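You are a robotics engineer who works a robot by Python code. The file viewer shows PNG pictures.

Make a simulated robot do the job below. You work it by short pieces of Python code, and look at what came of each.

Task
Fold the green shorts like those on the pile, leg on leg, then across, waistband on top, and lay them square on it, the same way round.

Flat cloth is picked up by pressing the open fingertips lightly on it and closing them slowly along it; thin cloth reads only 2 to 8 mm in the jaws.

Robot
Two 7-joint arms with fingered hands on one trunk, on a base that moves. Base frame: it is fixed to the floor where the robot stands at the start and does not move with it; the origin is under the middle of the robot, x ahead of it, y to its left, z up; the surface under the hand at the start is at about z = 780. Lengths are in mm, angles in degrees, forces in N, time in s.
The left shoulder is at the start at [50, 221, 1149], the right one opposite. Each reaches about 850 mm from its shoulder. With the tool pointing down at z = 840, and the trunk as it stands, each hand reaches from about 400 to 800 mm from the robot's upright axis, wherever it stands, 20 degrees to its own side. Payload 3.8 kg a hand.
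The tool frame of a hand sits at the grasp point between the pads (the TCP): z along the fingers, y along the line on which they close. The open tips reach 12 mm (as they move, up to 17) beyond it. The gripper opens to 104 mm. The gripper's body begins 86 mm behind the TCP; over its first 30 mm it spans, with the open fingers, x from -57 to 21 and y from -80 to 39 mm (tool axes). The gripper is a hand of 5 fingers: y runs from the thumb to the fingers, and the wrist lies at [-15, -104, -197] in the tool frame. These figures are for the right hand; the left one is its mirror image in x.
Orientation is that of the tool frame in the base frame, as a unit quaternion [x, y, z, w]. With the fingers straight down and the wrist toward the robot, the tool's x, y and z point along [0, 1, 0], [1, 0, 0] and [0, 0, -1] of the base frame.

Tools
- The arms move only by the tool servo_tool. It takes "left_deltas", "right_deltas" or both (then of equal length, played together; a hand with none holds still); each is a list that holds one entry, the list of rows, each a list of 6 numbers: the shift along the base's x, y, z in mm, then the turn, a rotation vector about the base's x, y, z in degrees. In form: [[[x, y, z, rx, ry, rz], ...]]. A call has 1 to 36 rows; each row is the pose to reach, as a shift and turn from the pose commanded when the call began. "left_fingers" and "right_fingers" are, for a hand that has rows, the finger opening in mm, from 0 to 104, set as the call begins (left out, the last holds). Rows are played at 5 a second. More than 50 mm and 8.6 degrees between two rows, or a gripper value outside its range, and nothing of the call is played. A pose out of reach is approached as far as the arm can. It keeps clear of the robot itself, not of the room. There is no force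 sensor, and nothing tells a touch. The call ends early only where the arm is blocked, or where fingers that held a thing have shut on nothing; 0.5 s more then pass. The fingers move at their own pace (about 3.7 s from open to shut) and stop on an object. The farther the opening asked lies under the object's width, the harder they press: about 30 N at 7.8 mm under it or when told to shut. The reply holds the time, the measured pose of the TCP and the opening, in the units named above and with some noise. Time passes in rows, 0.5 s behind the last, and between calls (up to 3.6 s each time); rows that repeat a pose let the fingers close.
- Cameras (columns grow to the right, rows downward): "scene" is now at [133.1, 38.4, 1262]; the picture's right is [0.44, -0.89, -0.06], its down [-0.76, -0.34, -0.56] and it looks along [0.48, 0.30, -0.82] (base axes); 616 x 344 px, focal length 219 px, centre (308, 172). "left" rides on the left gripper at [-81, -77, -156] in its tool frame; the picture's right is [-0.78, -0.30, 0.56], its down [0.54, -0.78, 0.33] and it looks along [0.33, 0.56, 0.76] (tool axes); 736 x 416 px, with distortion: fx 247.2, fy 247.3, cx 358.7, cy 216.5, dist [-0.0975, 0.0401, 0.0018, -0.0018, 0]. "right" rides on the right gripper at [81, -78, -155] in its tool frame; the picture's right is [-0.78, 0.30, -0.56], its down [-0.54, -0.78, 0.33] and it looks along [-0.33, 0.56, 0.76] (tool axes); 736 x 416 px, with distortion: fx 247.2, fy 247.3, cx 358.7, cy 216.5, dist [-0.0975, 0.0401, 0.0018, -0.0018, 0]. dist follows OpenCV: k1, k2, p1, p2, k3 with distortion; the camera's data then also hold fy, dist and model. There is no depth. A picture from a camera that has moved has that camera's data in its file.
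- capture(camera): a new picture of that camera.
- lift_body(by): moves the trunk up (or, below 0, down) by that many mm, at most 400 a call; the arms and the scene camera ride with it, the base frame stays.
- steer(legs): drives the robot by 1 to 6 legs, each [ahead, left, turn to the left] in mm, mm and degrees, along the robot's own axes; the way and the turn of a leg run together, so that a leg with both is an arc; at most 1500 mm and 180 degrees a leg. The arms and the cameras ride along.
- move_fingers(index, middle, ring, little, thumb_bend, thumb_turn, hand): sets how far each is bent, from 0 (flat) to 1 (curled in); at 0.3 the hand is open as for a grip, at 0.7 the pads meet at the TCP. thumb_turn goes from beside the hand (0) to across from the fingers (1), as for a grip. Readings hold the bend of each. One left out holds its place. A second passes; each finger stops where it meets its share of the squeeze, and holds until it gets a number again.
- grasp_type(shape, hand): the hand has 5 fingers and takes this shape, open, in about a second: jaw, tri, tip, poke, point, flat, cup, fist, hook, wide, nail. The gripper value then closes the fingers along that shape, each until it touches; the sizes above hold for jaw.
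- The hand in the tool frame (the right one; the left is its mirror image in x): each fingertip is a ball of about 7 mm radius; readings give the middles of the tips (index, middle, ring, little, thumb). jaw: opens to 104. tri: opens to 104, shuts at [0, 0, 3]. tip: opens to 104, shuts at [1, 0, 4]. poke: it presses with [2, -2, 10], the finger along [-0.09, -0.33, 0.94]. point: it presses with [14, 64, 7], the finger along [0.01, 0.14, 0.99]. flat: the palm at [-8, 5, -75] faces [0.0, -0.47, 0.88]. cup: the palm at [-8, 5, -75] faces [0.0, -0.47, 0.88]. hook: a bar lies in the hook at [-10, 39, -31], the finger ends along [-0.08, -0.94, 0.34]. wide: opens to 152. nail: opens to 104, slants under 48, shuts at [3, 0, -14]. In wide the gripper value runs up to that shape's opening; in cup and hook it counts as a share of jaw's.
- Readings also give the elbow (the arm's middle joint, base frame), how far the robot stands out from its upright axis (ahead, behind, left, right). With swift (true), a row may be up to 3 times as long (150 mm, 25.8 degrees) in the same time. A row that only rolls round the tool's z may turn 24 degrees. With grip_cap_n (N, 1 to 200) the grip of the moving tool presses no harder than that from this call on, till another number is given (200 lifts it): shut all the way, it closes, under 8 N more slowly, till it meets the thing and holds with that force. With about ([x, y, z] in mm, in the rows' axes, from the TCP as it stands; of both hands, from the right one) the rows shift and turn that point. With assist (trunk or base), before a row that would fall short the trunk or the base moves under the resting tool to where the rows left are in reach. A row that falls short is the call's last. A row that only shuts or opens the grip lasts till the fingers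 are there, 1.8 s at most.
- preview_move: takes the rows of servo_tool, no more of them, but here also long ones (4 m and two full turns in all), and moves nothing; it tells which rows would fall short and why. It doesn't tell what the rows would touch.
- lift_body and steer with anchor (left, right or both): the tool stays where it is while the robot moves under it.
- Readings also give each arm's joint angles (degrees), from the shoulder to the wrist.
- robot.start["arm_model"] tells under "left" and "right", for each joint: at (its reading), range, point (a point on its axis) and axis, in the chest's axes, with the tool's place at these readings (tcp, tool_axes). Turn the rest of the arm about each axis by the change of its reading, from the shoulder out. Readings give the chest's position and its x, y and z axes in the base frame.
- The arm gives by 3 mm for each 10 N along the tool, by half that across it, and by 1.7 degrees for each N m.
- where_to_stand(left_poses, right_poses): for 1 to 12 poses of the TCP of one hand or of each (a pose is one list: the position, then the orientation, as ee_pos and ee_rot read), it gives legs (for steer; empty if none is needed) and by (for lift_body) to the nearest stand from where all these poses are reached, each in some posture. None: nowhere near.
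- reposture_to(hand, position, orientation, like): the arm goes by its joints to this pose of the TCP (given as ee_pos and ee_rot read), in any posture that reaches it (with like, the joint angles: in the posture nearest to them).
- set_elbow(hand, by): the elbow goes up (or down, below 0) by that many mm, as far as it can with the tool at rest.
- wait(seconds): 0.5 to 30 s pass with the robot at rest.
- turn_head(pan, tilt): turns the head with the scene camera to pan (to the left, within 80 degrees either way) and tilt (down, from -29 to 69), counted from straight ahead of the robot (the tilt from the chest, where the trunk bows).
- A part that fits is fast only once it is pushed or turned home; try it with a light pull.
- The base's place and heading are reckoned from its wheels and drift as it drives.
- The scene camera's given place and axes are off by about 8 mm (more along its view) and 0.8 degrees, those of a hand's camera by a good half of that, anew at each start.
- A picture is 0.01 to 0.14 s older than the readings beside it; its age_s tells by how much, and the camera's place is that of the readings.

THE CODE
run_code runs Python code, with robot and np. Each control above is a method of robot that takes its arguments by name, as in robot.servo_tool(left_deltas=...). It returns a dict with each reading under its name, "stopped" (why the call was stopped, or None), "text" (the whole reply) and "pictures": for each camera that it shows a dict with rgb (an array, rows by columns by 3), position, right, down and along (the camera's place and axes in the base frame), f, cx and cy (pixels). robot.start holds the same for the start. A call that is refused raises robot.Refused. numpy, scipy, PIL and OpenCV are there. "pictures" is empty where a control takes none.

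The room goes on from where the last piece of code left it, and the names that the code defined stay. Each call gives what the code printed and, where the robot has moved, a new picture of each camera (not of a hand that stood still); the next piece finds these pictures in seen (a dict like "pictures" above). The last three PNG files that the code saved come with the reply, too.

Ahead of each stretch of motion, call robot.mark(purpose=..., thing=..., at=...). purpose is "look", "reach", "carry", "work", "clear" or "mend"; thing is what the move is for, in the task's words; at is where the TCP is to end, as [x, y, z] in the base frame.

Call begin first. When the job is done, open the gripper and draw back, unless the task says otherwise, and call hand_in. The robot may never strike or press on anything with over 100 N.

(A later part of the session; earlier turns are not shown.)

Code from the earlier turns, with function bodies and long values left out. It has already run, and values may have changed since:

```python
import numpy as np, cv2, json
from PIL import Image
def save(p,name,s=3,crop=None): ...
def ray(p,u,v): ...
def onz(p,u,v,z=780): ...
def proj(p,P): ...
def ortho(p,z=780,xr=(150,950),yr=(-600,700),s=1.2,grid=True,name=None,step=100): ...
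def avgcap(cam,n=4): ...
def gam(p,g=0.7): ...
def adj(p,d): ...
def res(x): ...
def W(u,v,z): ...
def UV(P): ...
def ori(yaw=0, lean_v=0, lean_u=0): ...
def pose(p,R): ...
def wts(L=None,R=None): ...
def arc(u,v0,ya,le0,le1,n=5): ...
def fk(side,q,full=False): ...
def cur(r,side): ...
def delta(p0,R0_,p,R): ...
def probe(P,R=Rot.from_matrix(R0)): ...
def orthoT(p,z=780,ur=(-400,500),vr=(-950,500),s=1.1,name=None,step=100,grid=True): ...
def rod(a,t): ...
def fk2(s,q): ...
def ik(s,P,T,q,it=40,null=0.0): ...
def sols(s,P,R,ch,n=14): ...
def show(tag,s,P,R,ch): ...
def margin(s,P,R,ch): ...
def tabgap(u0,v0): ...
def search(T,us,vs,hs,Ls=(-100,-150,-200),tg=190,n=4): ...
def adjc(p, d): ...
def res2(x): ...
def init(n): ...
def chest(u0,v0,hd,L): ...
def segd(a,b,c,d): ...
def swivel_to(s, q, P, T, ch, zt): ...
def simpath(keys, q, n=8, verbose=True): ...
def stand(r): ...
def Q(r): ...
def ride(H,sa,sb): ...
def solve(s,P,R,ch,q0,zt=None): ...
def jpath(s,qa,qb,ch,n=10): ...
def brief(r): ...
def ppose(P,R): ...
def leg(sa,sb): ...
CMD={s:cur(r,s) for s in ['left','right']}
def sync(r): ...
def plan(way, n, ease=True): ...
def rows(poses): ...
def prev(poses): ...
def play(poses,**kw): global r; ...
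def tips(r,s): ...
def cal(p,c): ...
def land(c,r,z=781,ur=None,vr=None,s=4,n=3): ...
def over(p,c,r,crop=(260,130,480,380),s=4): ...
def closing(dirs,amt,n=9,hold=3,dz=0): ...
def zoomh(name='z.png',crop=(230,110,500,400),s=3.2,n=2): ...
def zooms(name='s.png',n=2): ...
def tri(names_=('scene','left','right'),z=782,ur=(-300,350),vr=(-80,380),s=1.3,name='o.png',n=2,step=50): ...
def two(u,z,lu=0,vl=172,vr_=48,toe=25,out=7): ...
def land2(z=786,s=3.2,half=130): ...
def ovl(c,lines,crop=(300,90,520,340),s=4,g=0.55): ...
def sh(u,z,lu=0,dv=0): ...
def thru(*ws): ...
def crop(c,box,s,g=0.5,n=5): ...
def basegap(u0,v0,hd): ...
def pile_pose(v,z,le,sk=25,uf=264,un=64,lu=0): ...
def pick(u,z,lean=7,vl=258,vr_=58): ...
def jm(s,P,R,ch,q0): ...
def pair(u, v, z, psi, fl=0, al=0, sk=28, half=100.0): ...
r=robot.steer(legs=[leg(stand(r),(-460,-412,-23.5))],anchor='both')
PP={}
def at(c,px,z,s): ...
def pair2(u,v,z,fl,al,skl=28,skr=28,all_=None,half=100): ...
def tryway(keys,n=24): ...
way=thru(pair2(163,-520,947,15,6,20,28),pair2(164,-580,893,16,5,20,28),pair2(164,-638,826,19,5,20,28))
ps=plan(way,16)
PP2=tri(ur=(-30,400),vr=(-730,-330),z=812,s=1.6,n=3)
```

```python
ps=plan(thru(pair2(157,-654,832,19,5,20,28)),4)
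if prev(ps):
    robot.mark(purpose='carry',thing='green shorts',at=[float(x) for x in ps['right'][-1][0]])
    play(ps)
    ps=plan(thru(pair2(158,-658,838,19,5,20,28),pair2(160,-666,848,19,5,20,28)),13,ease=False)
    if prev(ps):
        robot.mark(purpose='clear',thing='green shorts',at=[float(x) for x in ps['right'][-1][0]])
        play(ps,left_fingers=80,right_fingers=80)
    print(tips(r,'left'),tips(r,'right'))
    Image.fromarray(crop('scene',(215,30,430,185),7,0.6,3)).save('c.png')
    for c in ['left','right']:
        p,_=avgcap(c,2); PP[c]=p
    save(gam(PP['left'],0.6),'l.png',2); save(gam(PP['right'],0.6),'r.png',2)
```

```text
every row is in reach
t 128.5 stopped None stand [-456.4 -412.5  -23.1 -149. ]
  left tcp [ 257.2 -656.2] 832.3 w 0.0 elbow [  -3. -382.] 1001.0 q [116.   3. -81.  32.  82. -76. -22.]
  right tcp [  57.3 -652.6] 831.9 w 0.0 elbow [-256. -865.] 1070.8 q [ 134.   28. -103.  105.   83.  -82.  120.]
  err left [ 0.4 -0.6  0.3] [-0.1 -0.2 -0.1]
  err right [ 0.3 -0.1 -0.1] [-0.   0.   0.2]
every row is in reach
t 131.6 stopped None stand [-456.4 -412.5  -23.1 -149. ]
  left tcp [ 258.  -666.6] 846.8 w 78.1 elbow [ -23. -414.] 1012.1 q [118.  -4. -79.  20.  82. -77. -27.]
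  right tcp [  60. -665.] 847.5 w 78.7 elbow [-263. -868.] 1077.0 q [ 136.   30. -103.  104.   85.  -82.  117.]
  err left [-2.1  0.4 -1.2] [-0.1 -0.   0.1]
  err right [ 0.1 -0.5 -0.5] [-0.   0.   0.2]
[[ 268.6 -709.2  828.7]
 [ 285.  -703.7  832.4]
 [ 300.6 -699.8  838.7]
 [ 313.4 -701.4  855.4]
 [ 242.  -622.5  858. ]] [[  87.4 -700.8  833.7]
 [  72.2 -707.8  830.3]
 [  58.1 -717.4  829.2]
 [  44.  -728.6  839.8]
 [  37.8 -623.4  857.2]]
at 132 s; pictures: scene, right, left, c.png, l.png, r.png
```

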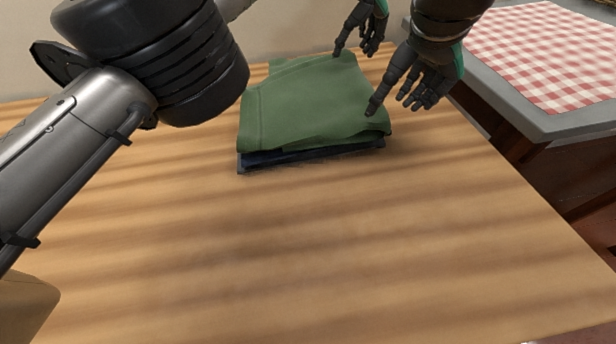

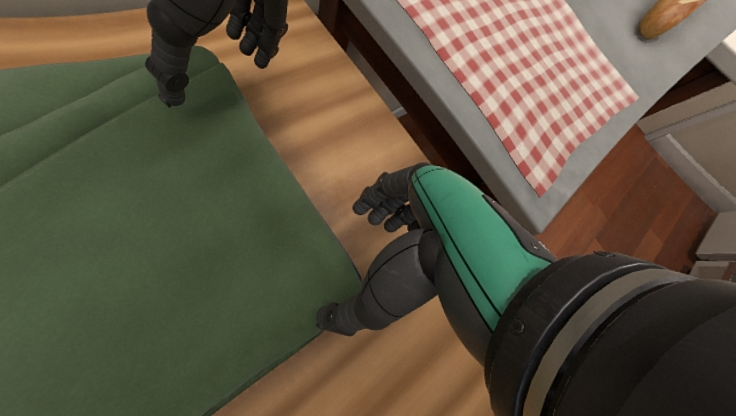

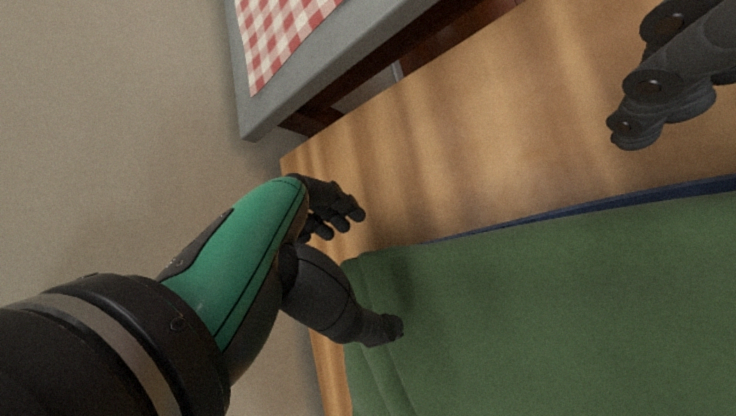

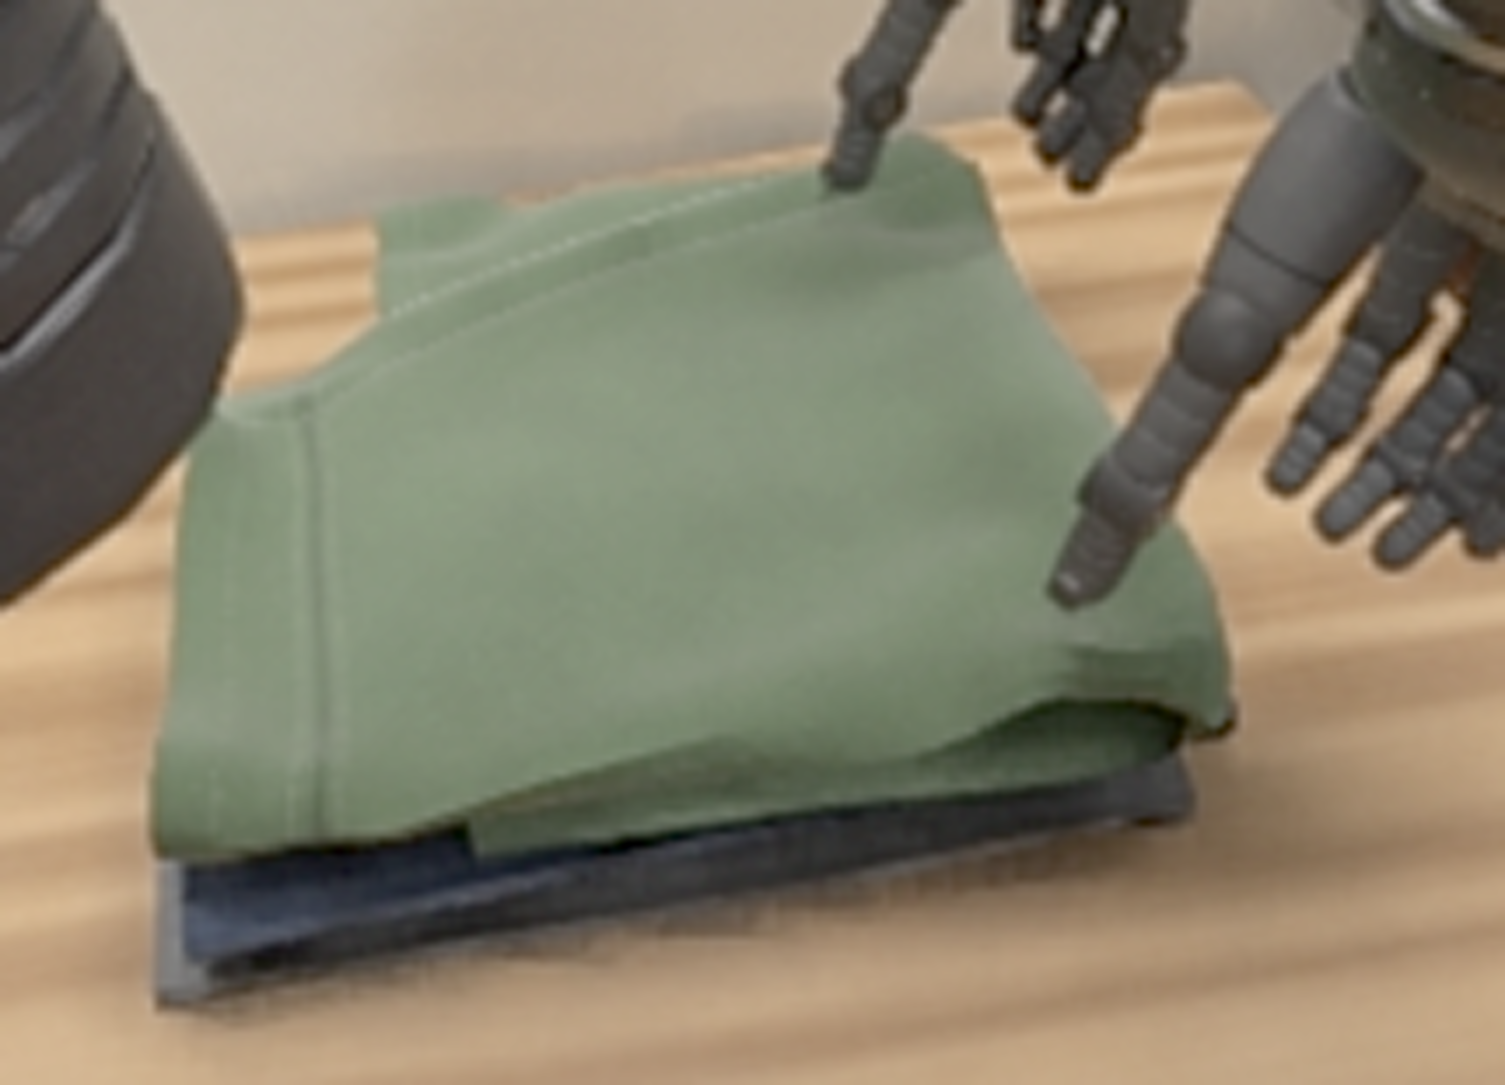

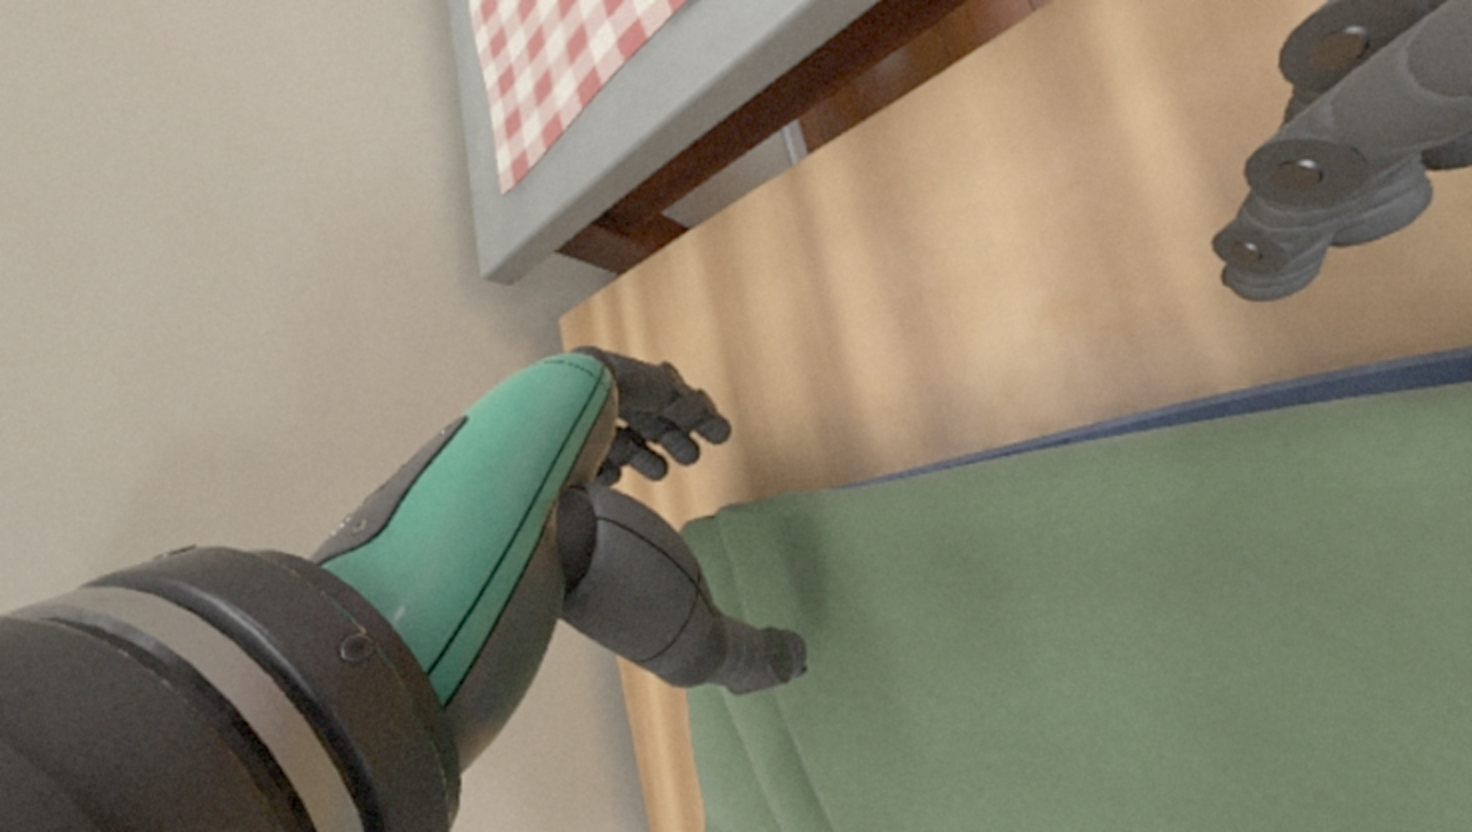

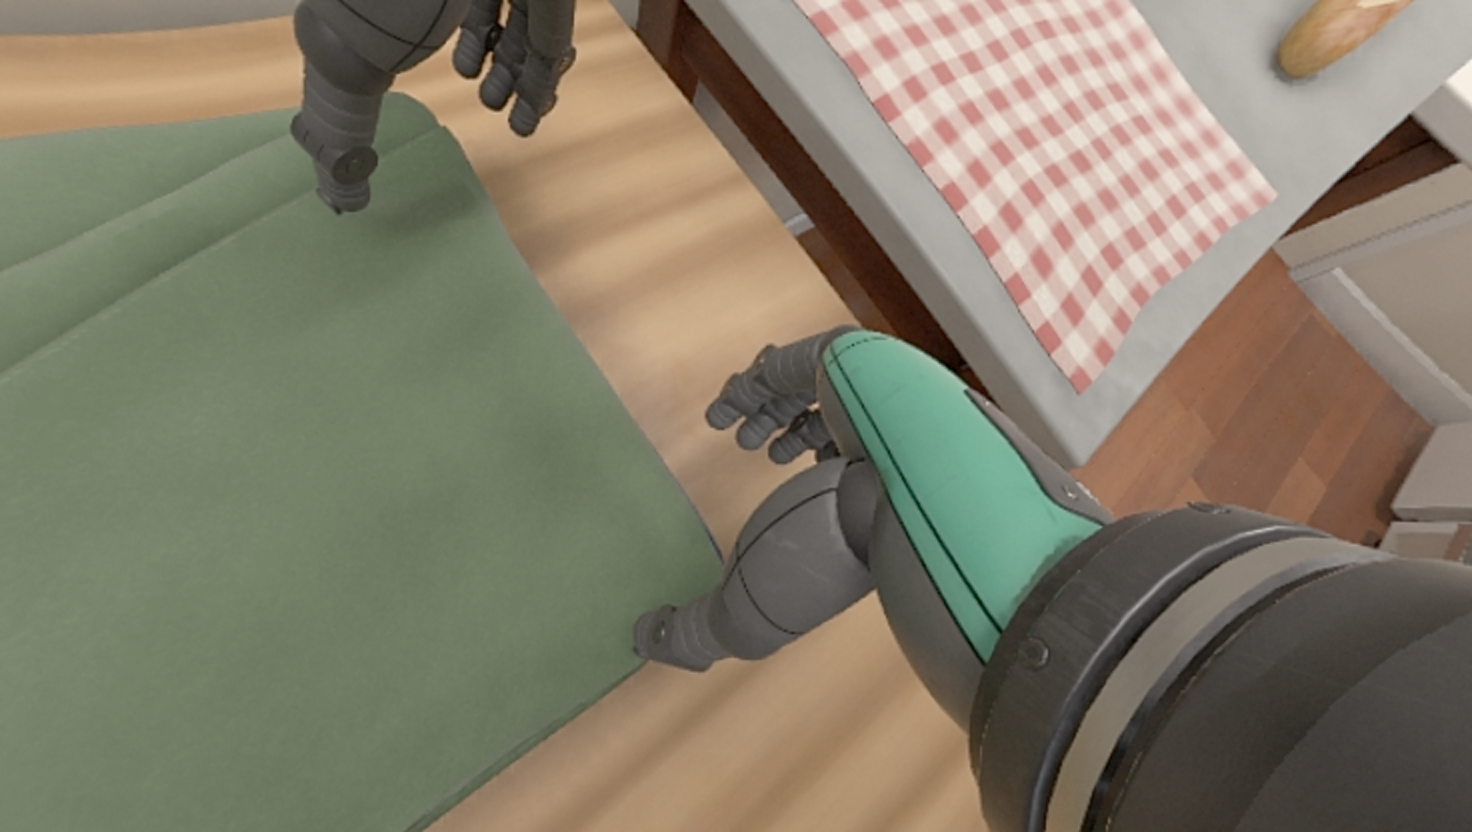

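```python
way={'left':[(W(235,-640,925),ori(-66,-15,-5)),(W(150,-480,1000),ori(-62,-6,-3)),(W(70,-350,1000),ori(-55,0,0))],
     'right':[(W(45,-672,915),ori(-58,-16,-5)),(W(-25,-695,965),ori(-35,-8,-3)),(W(-90,-715,975),ori(-12,0,0))]}
print([np.degrees((CMD[s][1]*o.inv()).magnitude()) for s,o in [('left',ori(-70,-19,-5)),('right',ori(-62,-19,-5))]])
ps=plan(way,16)
if prev(ps):
    robot.mark(purpose='clear',thing='green shorts',at=[float(x) for x in ps['right'][-1][0]])
    play(ps,left_fingers=104,right_fingers=104)
    PP2=tri(ur=(-30,400),vr=(-730,-330),z=818,s=1.6,n=3)
    Image.fromarray(crop('scene',(215,30,430,185),7,0.6,5)).save('c.png')
```

```text
[np.float64(1.649966649262047), np.float64(1.649966649262054)]
every row is in reach
t 135.4 stopped None stand [-456.4 -412.5  -23.1 -149. ]
  left tcp [  69.8 -349.9] 999.5 w 98.6 elbow [-95. -18.] 1001.7 q [125.  82. -62. 119. 107. -88.  12.]
  right tcp [ -90.4 -715.5] 975.0 w 103.5 elbow [-417. -934.] 1078.1 q [150.  61. -89. 129.  95. -85.  59.]
  err left [-0.2  0.  -0.5] [-0.   0.1 -0.1]
  err right [-0.2 -0.6  0. ] [ 0.  -0.2  0.2]
at 135 s; pictures: scene, right, left, o.png, c.png
```

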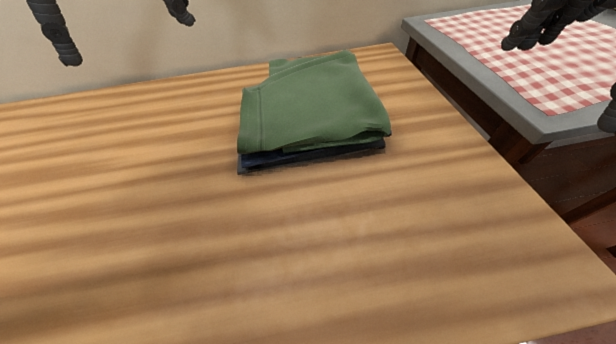

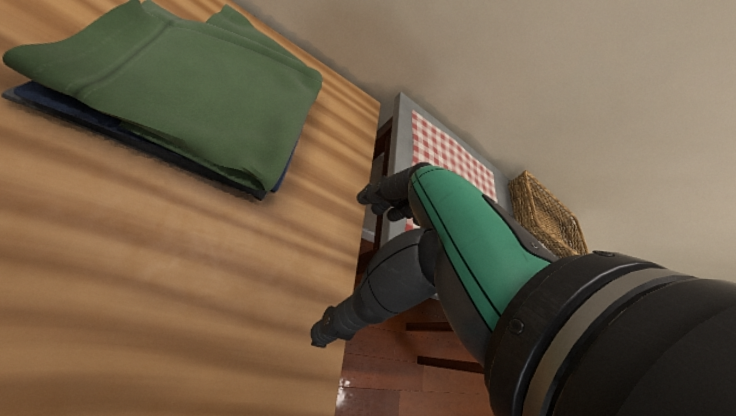

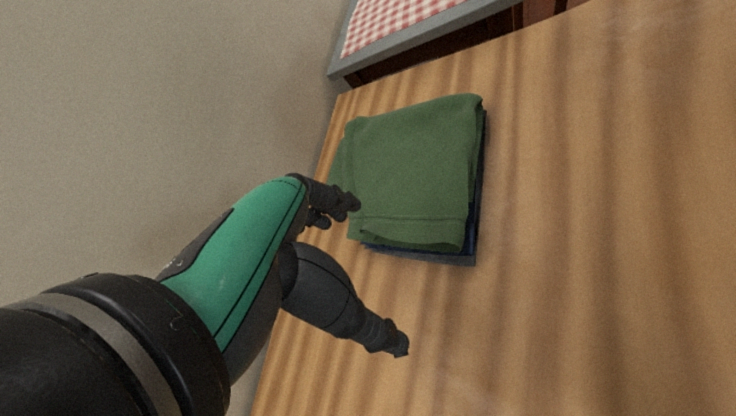

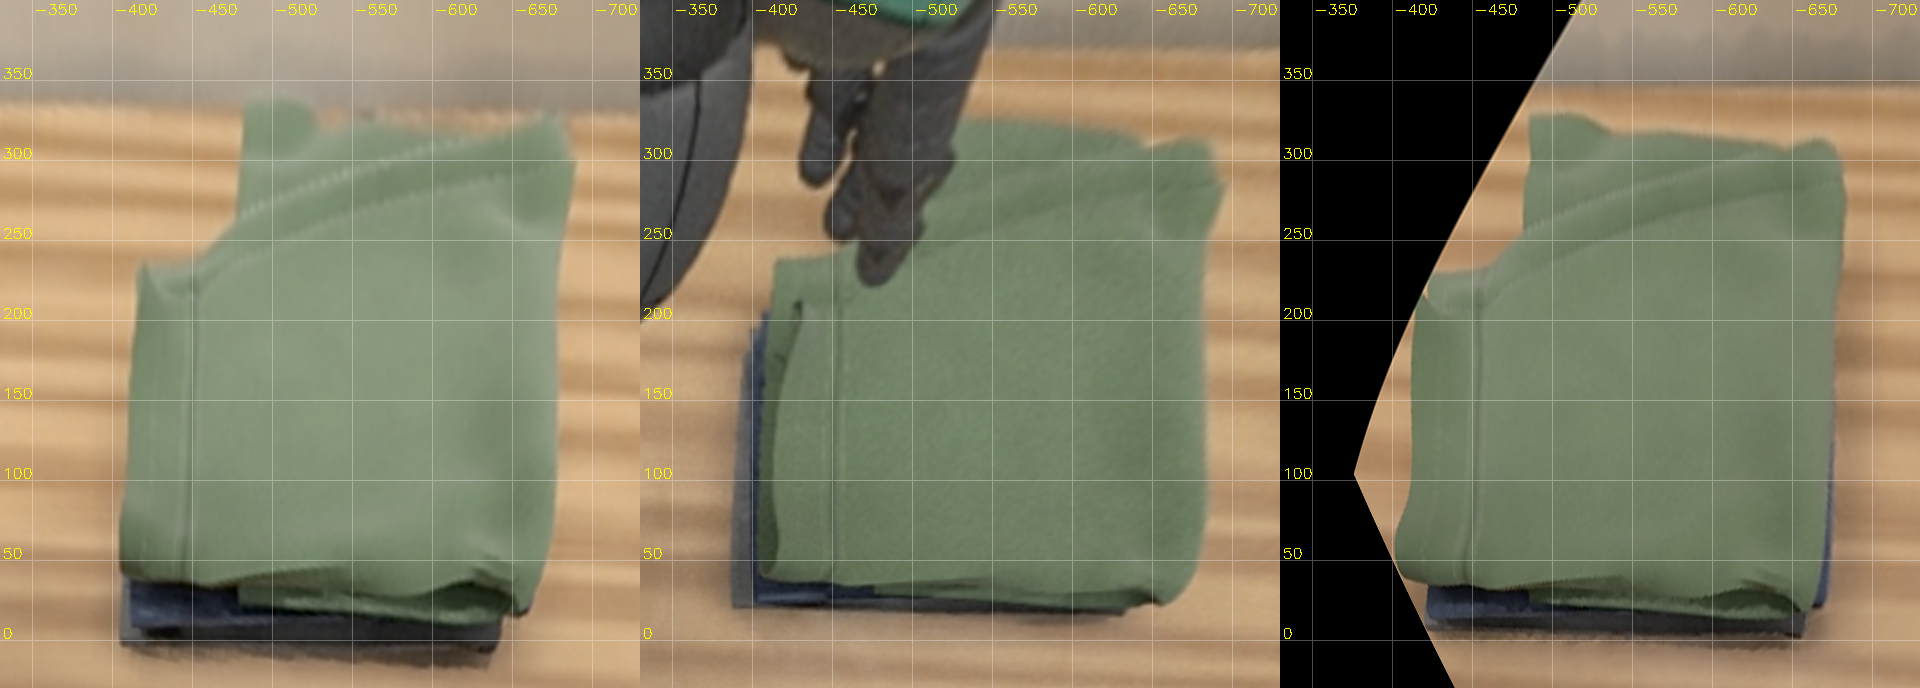

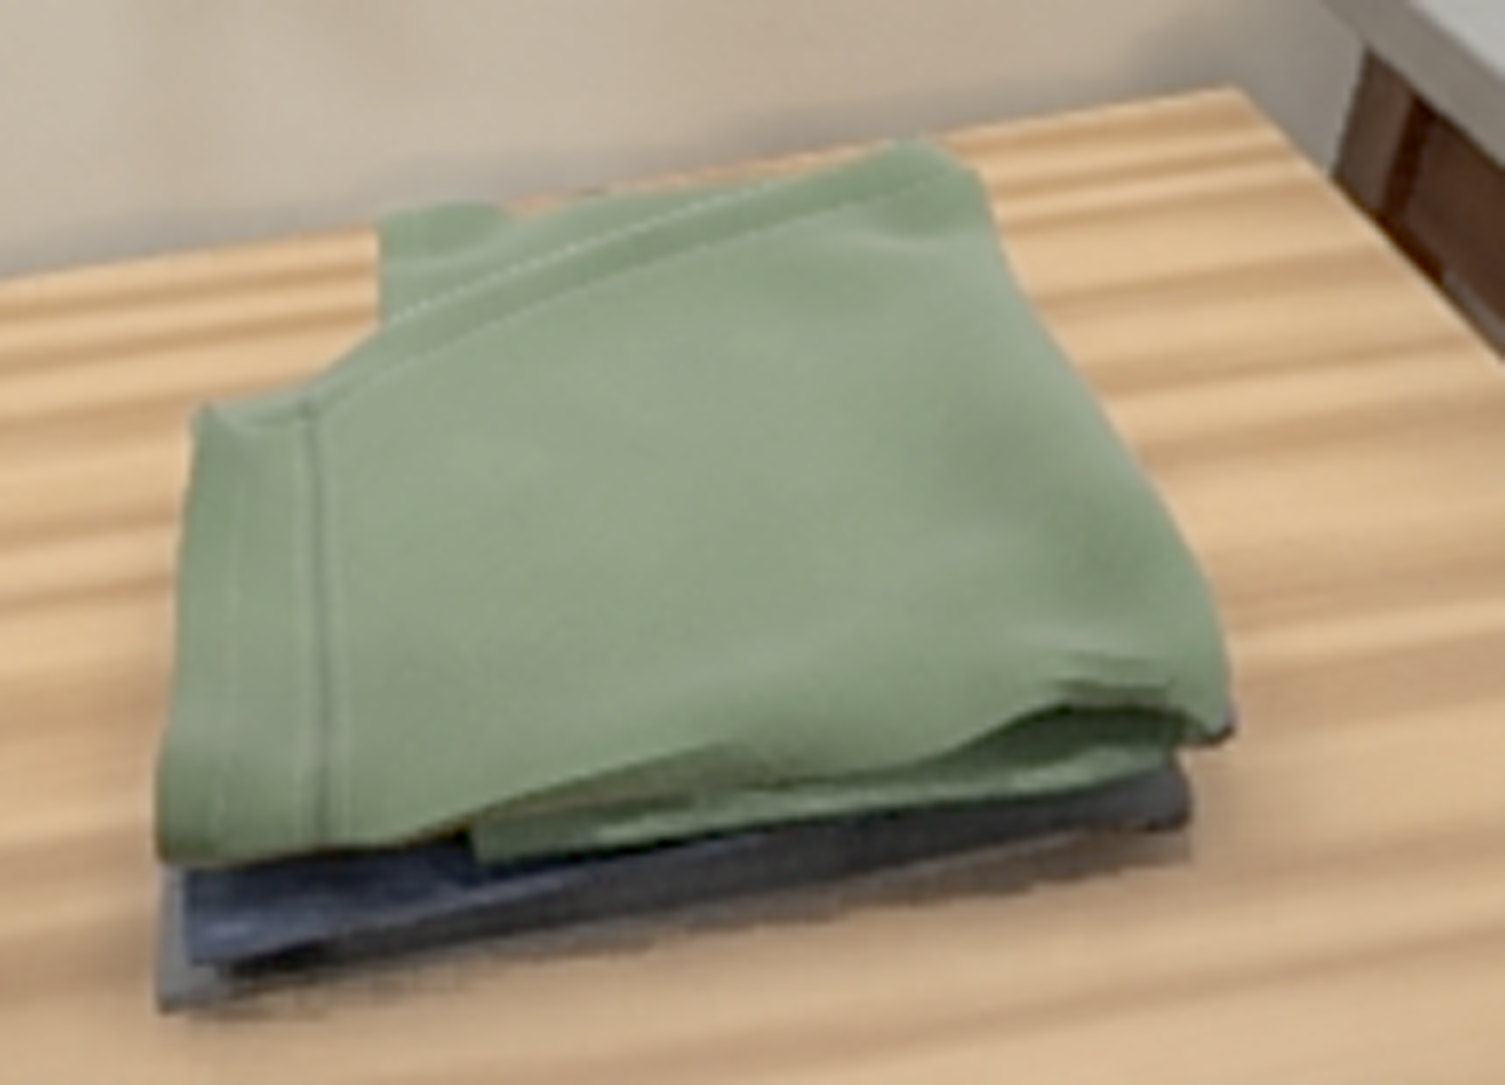

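```python
Image.fromarray(crop('left',(315,75,505,280),6,0.55,6)).save('l.png')
Image.fromarray(crop('right',(0,0,340,215),5,0.55,6)).save('r.png')
p,_=avgcap('scene',4)
q=cal(p,'scene')
for nm,px,z in [('grey near-left',(237.7,174),785),('grey near-right',(385,147.5),785),('blue near-right',(391.3,134.3),804),('green waistband near',(238,152.7),815),('green waistband far',(244,87.5),818),('green hem far',(269.5,60),815)]:
    print(nm,UV(onz(q,*px,z)).round())
brief(r)
```

```text
grey near-left [  25. -395.]
grey near-right [  19. -657.]
blue near-right [  30. -669.]
green waistband near [  45. -405.]
green waistband far [ 234. -420.]
green hem far [ 344. -485.]
t 135.4 stopped None stand [-456.4 -412.5  -23.1 -149. ]
  left tcp [  69.8 -349.9] 999.5 w 98.6 elbow [-95. -18.] 1001.7 q [125.  82. -62. 119. 107. -88.  12.]
  right tcp [ -90.4 -715.5] 975.0 w 103.5 elbow [-417. -934.] 1078.1 q [150.  61. -89. 129.  95. -85.  59.]
at 135 s; pictures: l.png, r.png
```

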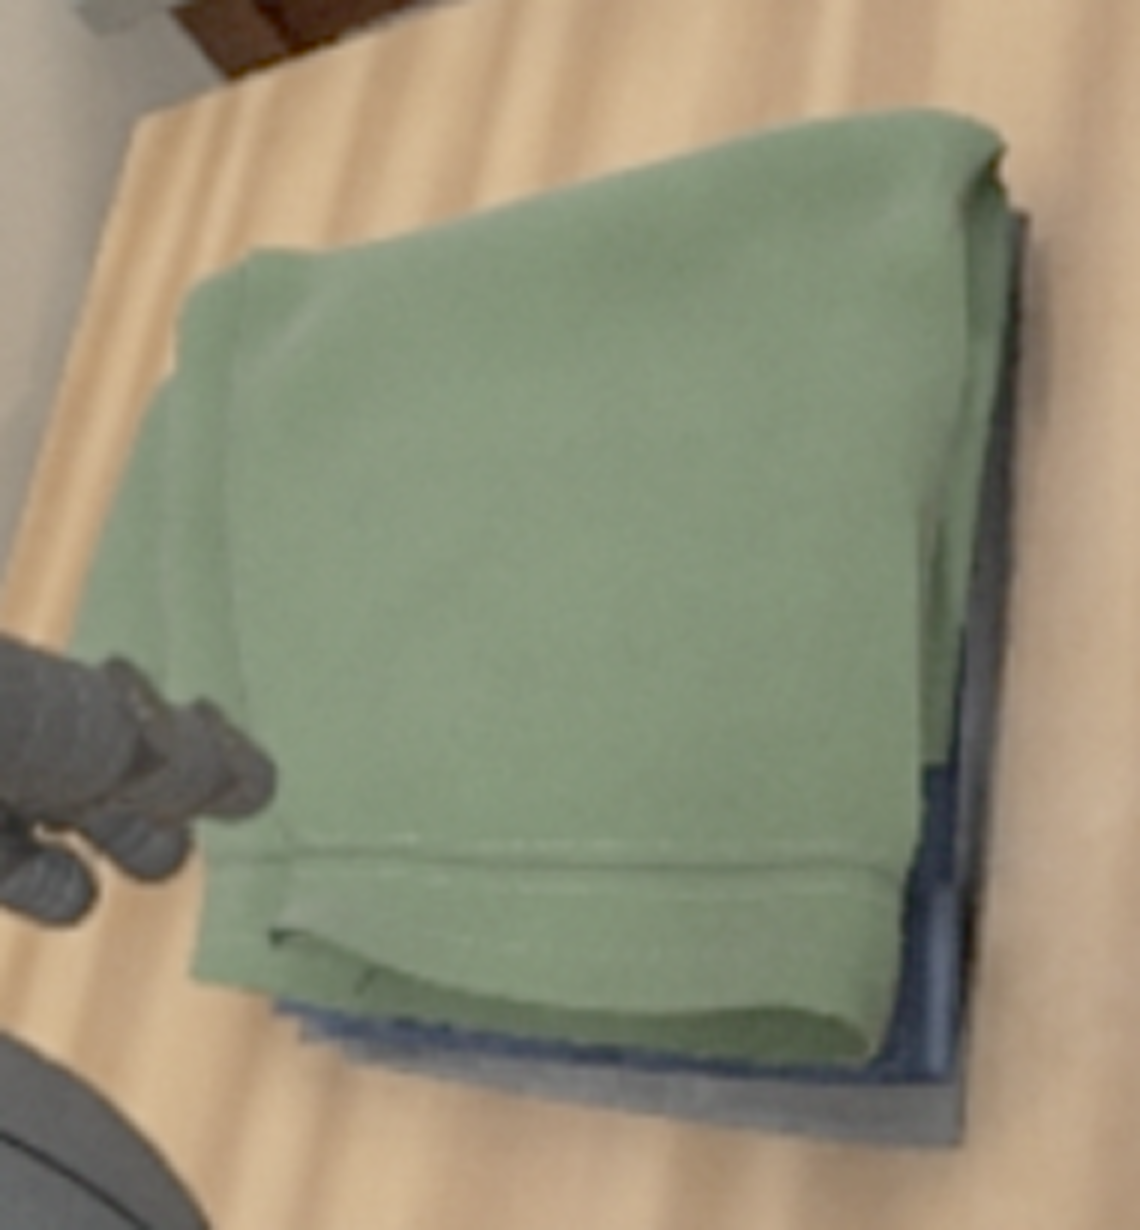

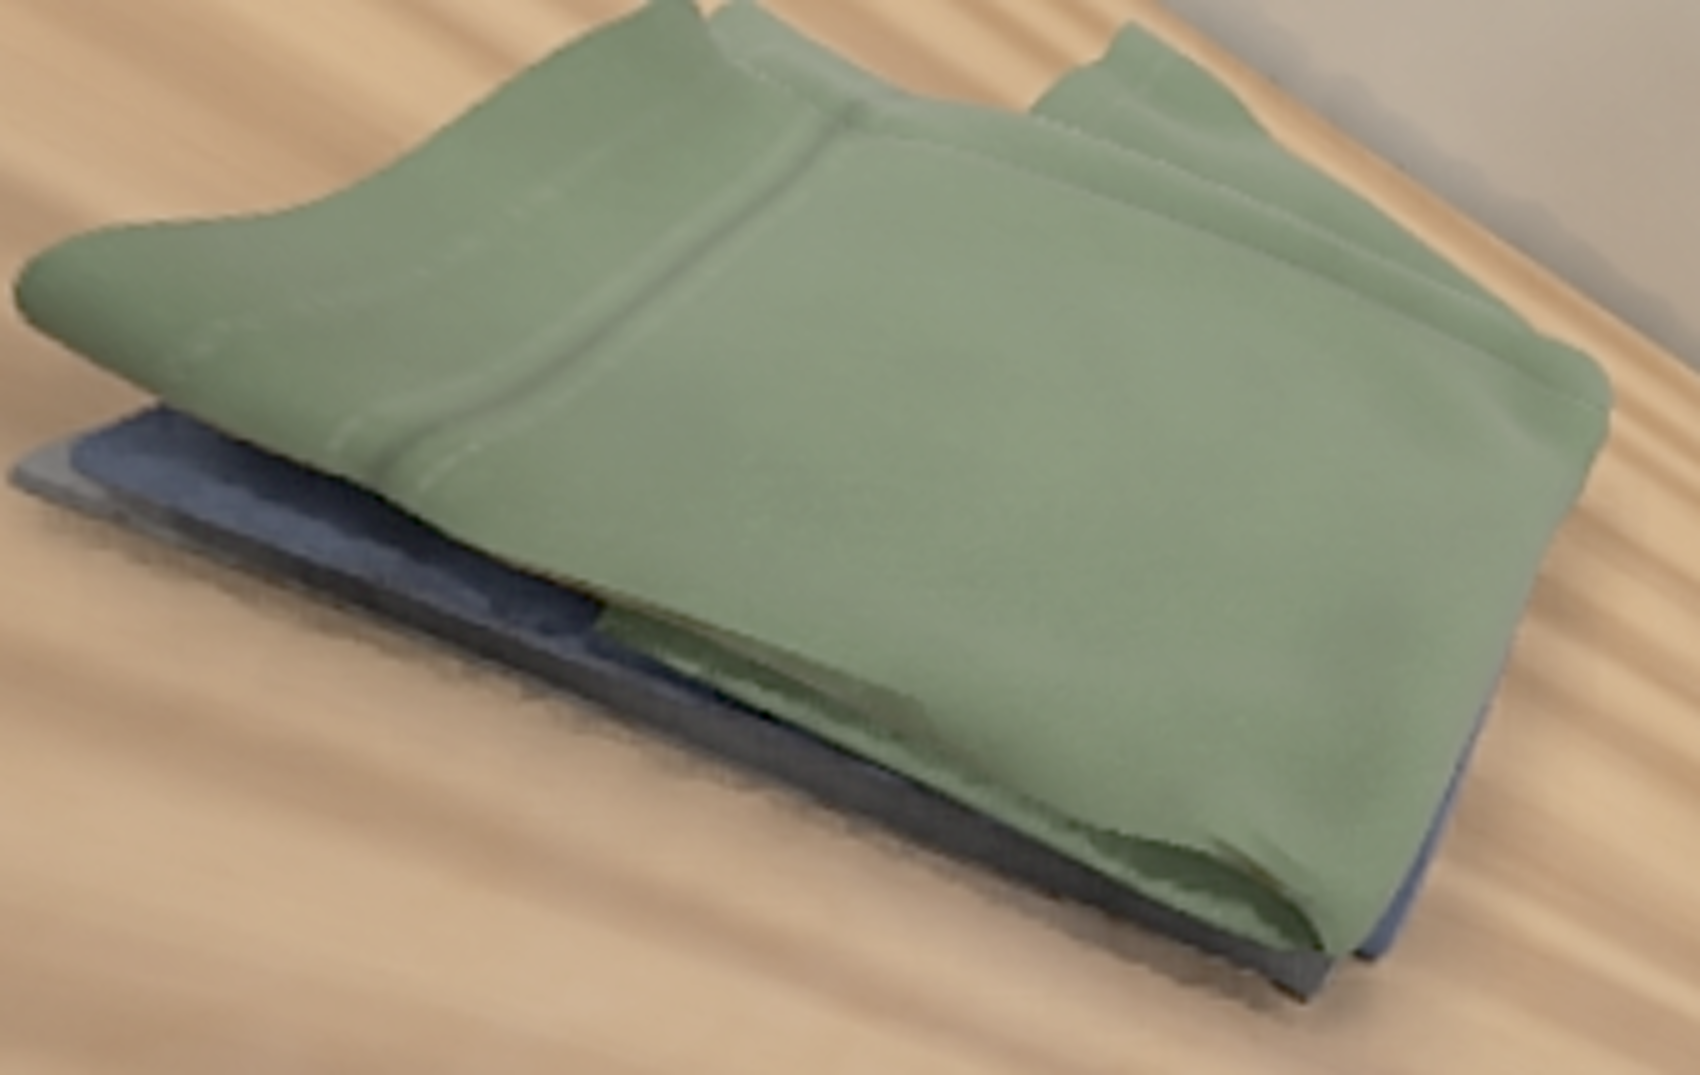

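```python
C={c:cal(avgcap(c,1)[0],c) for c in ['scene','left','right']}
def trg(**k):
    A=np.zeros((3,3));b=np.zeros(3);L=[]
    for c,px in k.items():
        d=ray(C[c],*px);o=np.array(C[c]['position']);M=np.eye(3)-np.outer(d,d);A+=M;b+=M@o;L.append((M,o))
    P=np.linalg.solve(A,b); return UV(P).round(),round(P[2]),[round(np.linalg.norm(M@(P-o)),1) for M,o in L]
Lp=lambda x,y:(315+x/6-.5,75+y/6-.5); Rp=lambda x,y:(x/5-.5,y/5-.5); Sp=lambda x,y:(215+x/7-.5,30+y/7-.5)
print('grey near-left',trg(left=Lp(962,1145),right=Rp(8,478),scene=Sp(160,1008)))
print('blue near-left',trg(left=Lp(950,1082),right=Rp(72,455),scene=Sp(188,960)))
print('green hem near',trg(left=Lp(947,765),right=Rp(595,635),scene=Sp(477,862)))
print('green band near',trg(left=Lp(880,1050),right=Rp(15,295),scene=Sp(160,852)))
print('green band top far',trg(left=Lp(272,933),right=Rp(675,-3),scene=Sp(200,405)))
print('green band lower far',trg(left=Lp(192,975),right=Rp(735,-3)))
print('band seam far',trg(left=Lp(290,850),right=Rp(855,115),scene=Sp(308,402)))
print('fold far top',trg(left=Lp(250,250),right=Rp(1610,410),scene=Sp(978,168)))
print('fold near',trg(left=Lp(1003,150),right=Rp(1335,955),scene=Sp(1222,728)))
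```

```text
grey near-left (array([  28., -395.]), 780, [np.float64(0.7), np.float64(1.8), np.float64(2.0)])
blue near-left (array([  29., -406.]), 796, [np.float64(0.9), np.float64(1.4), np.float64(1.5)])
green hem near (array([  31., -480.]), 807, [np.float64(0.5), np.float64(2.3), np.float64(2.4)])
green band near (array([  39., -407.]), 823, [np.float64(1.8), np.float64(1.4), np.float64(0.6)])
green band top far (array([ 198., -425.]), 836, [np.float64(0.4), np.float64(3.4), np.float64(3.1)])
green band lower far (array([ 241., -417.]), 810, [np.float64(2.6), np.float64(2.6)])
band seam far (array([ 208., -454.]), 824, [np.float64(1.9), np.float64(3.2), np.float64(3.9)])
fold far top (array([ 270., -679.]), 833, [np.float64(0.4), np.float64(0.5), np.float64(0.2)])
fold near (array([  22., -659.]), 814, [np.float64(0.8), np.float64(1.4), np.float64(0.9)])
at 135 s; pictures: none, as the robot has not moved
```

Request:
hand_in()

```text
Handed in.
```

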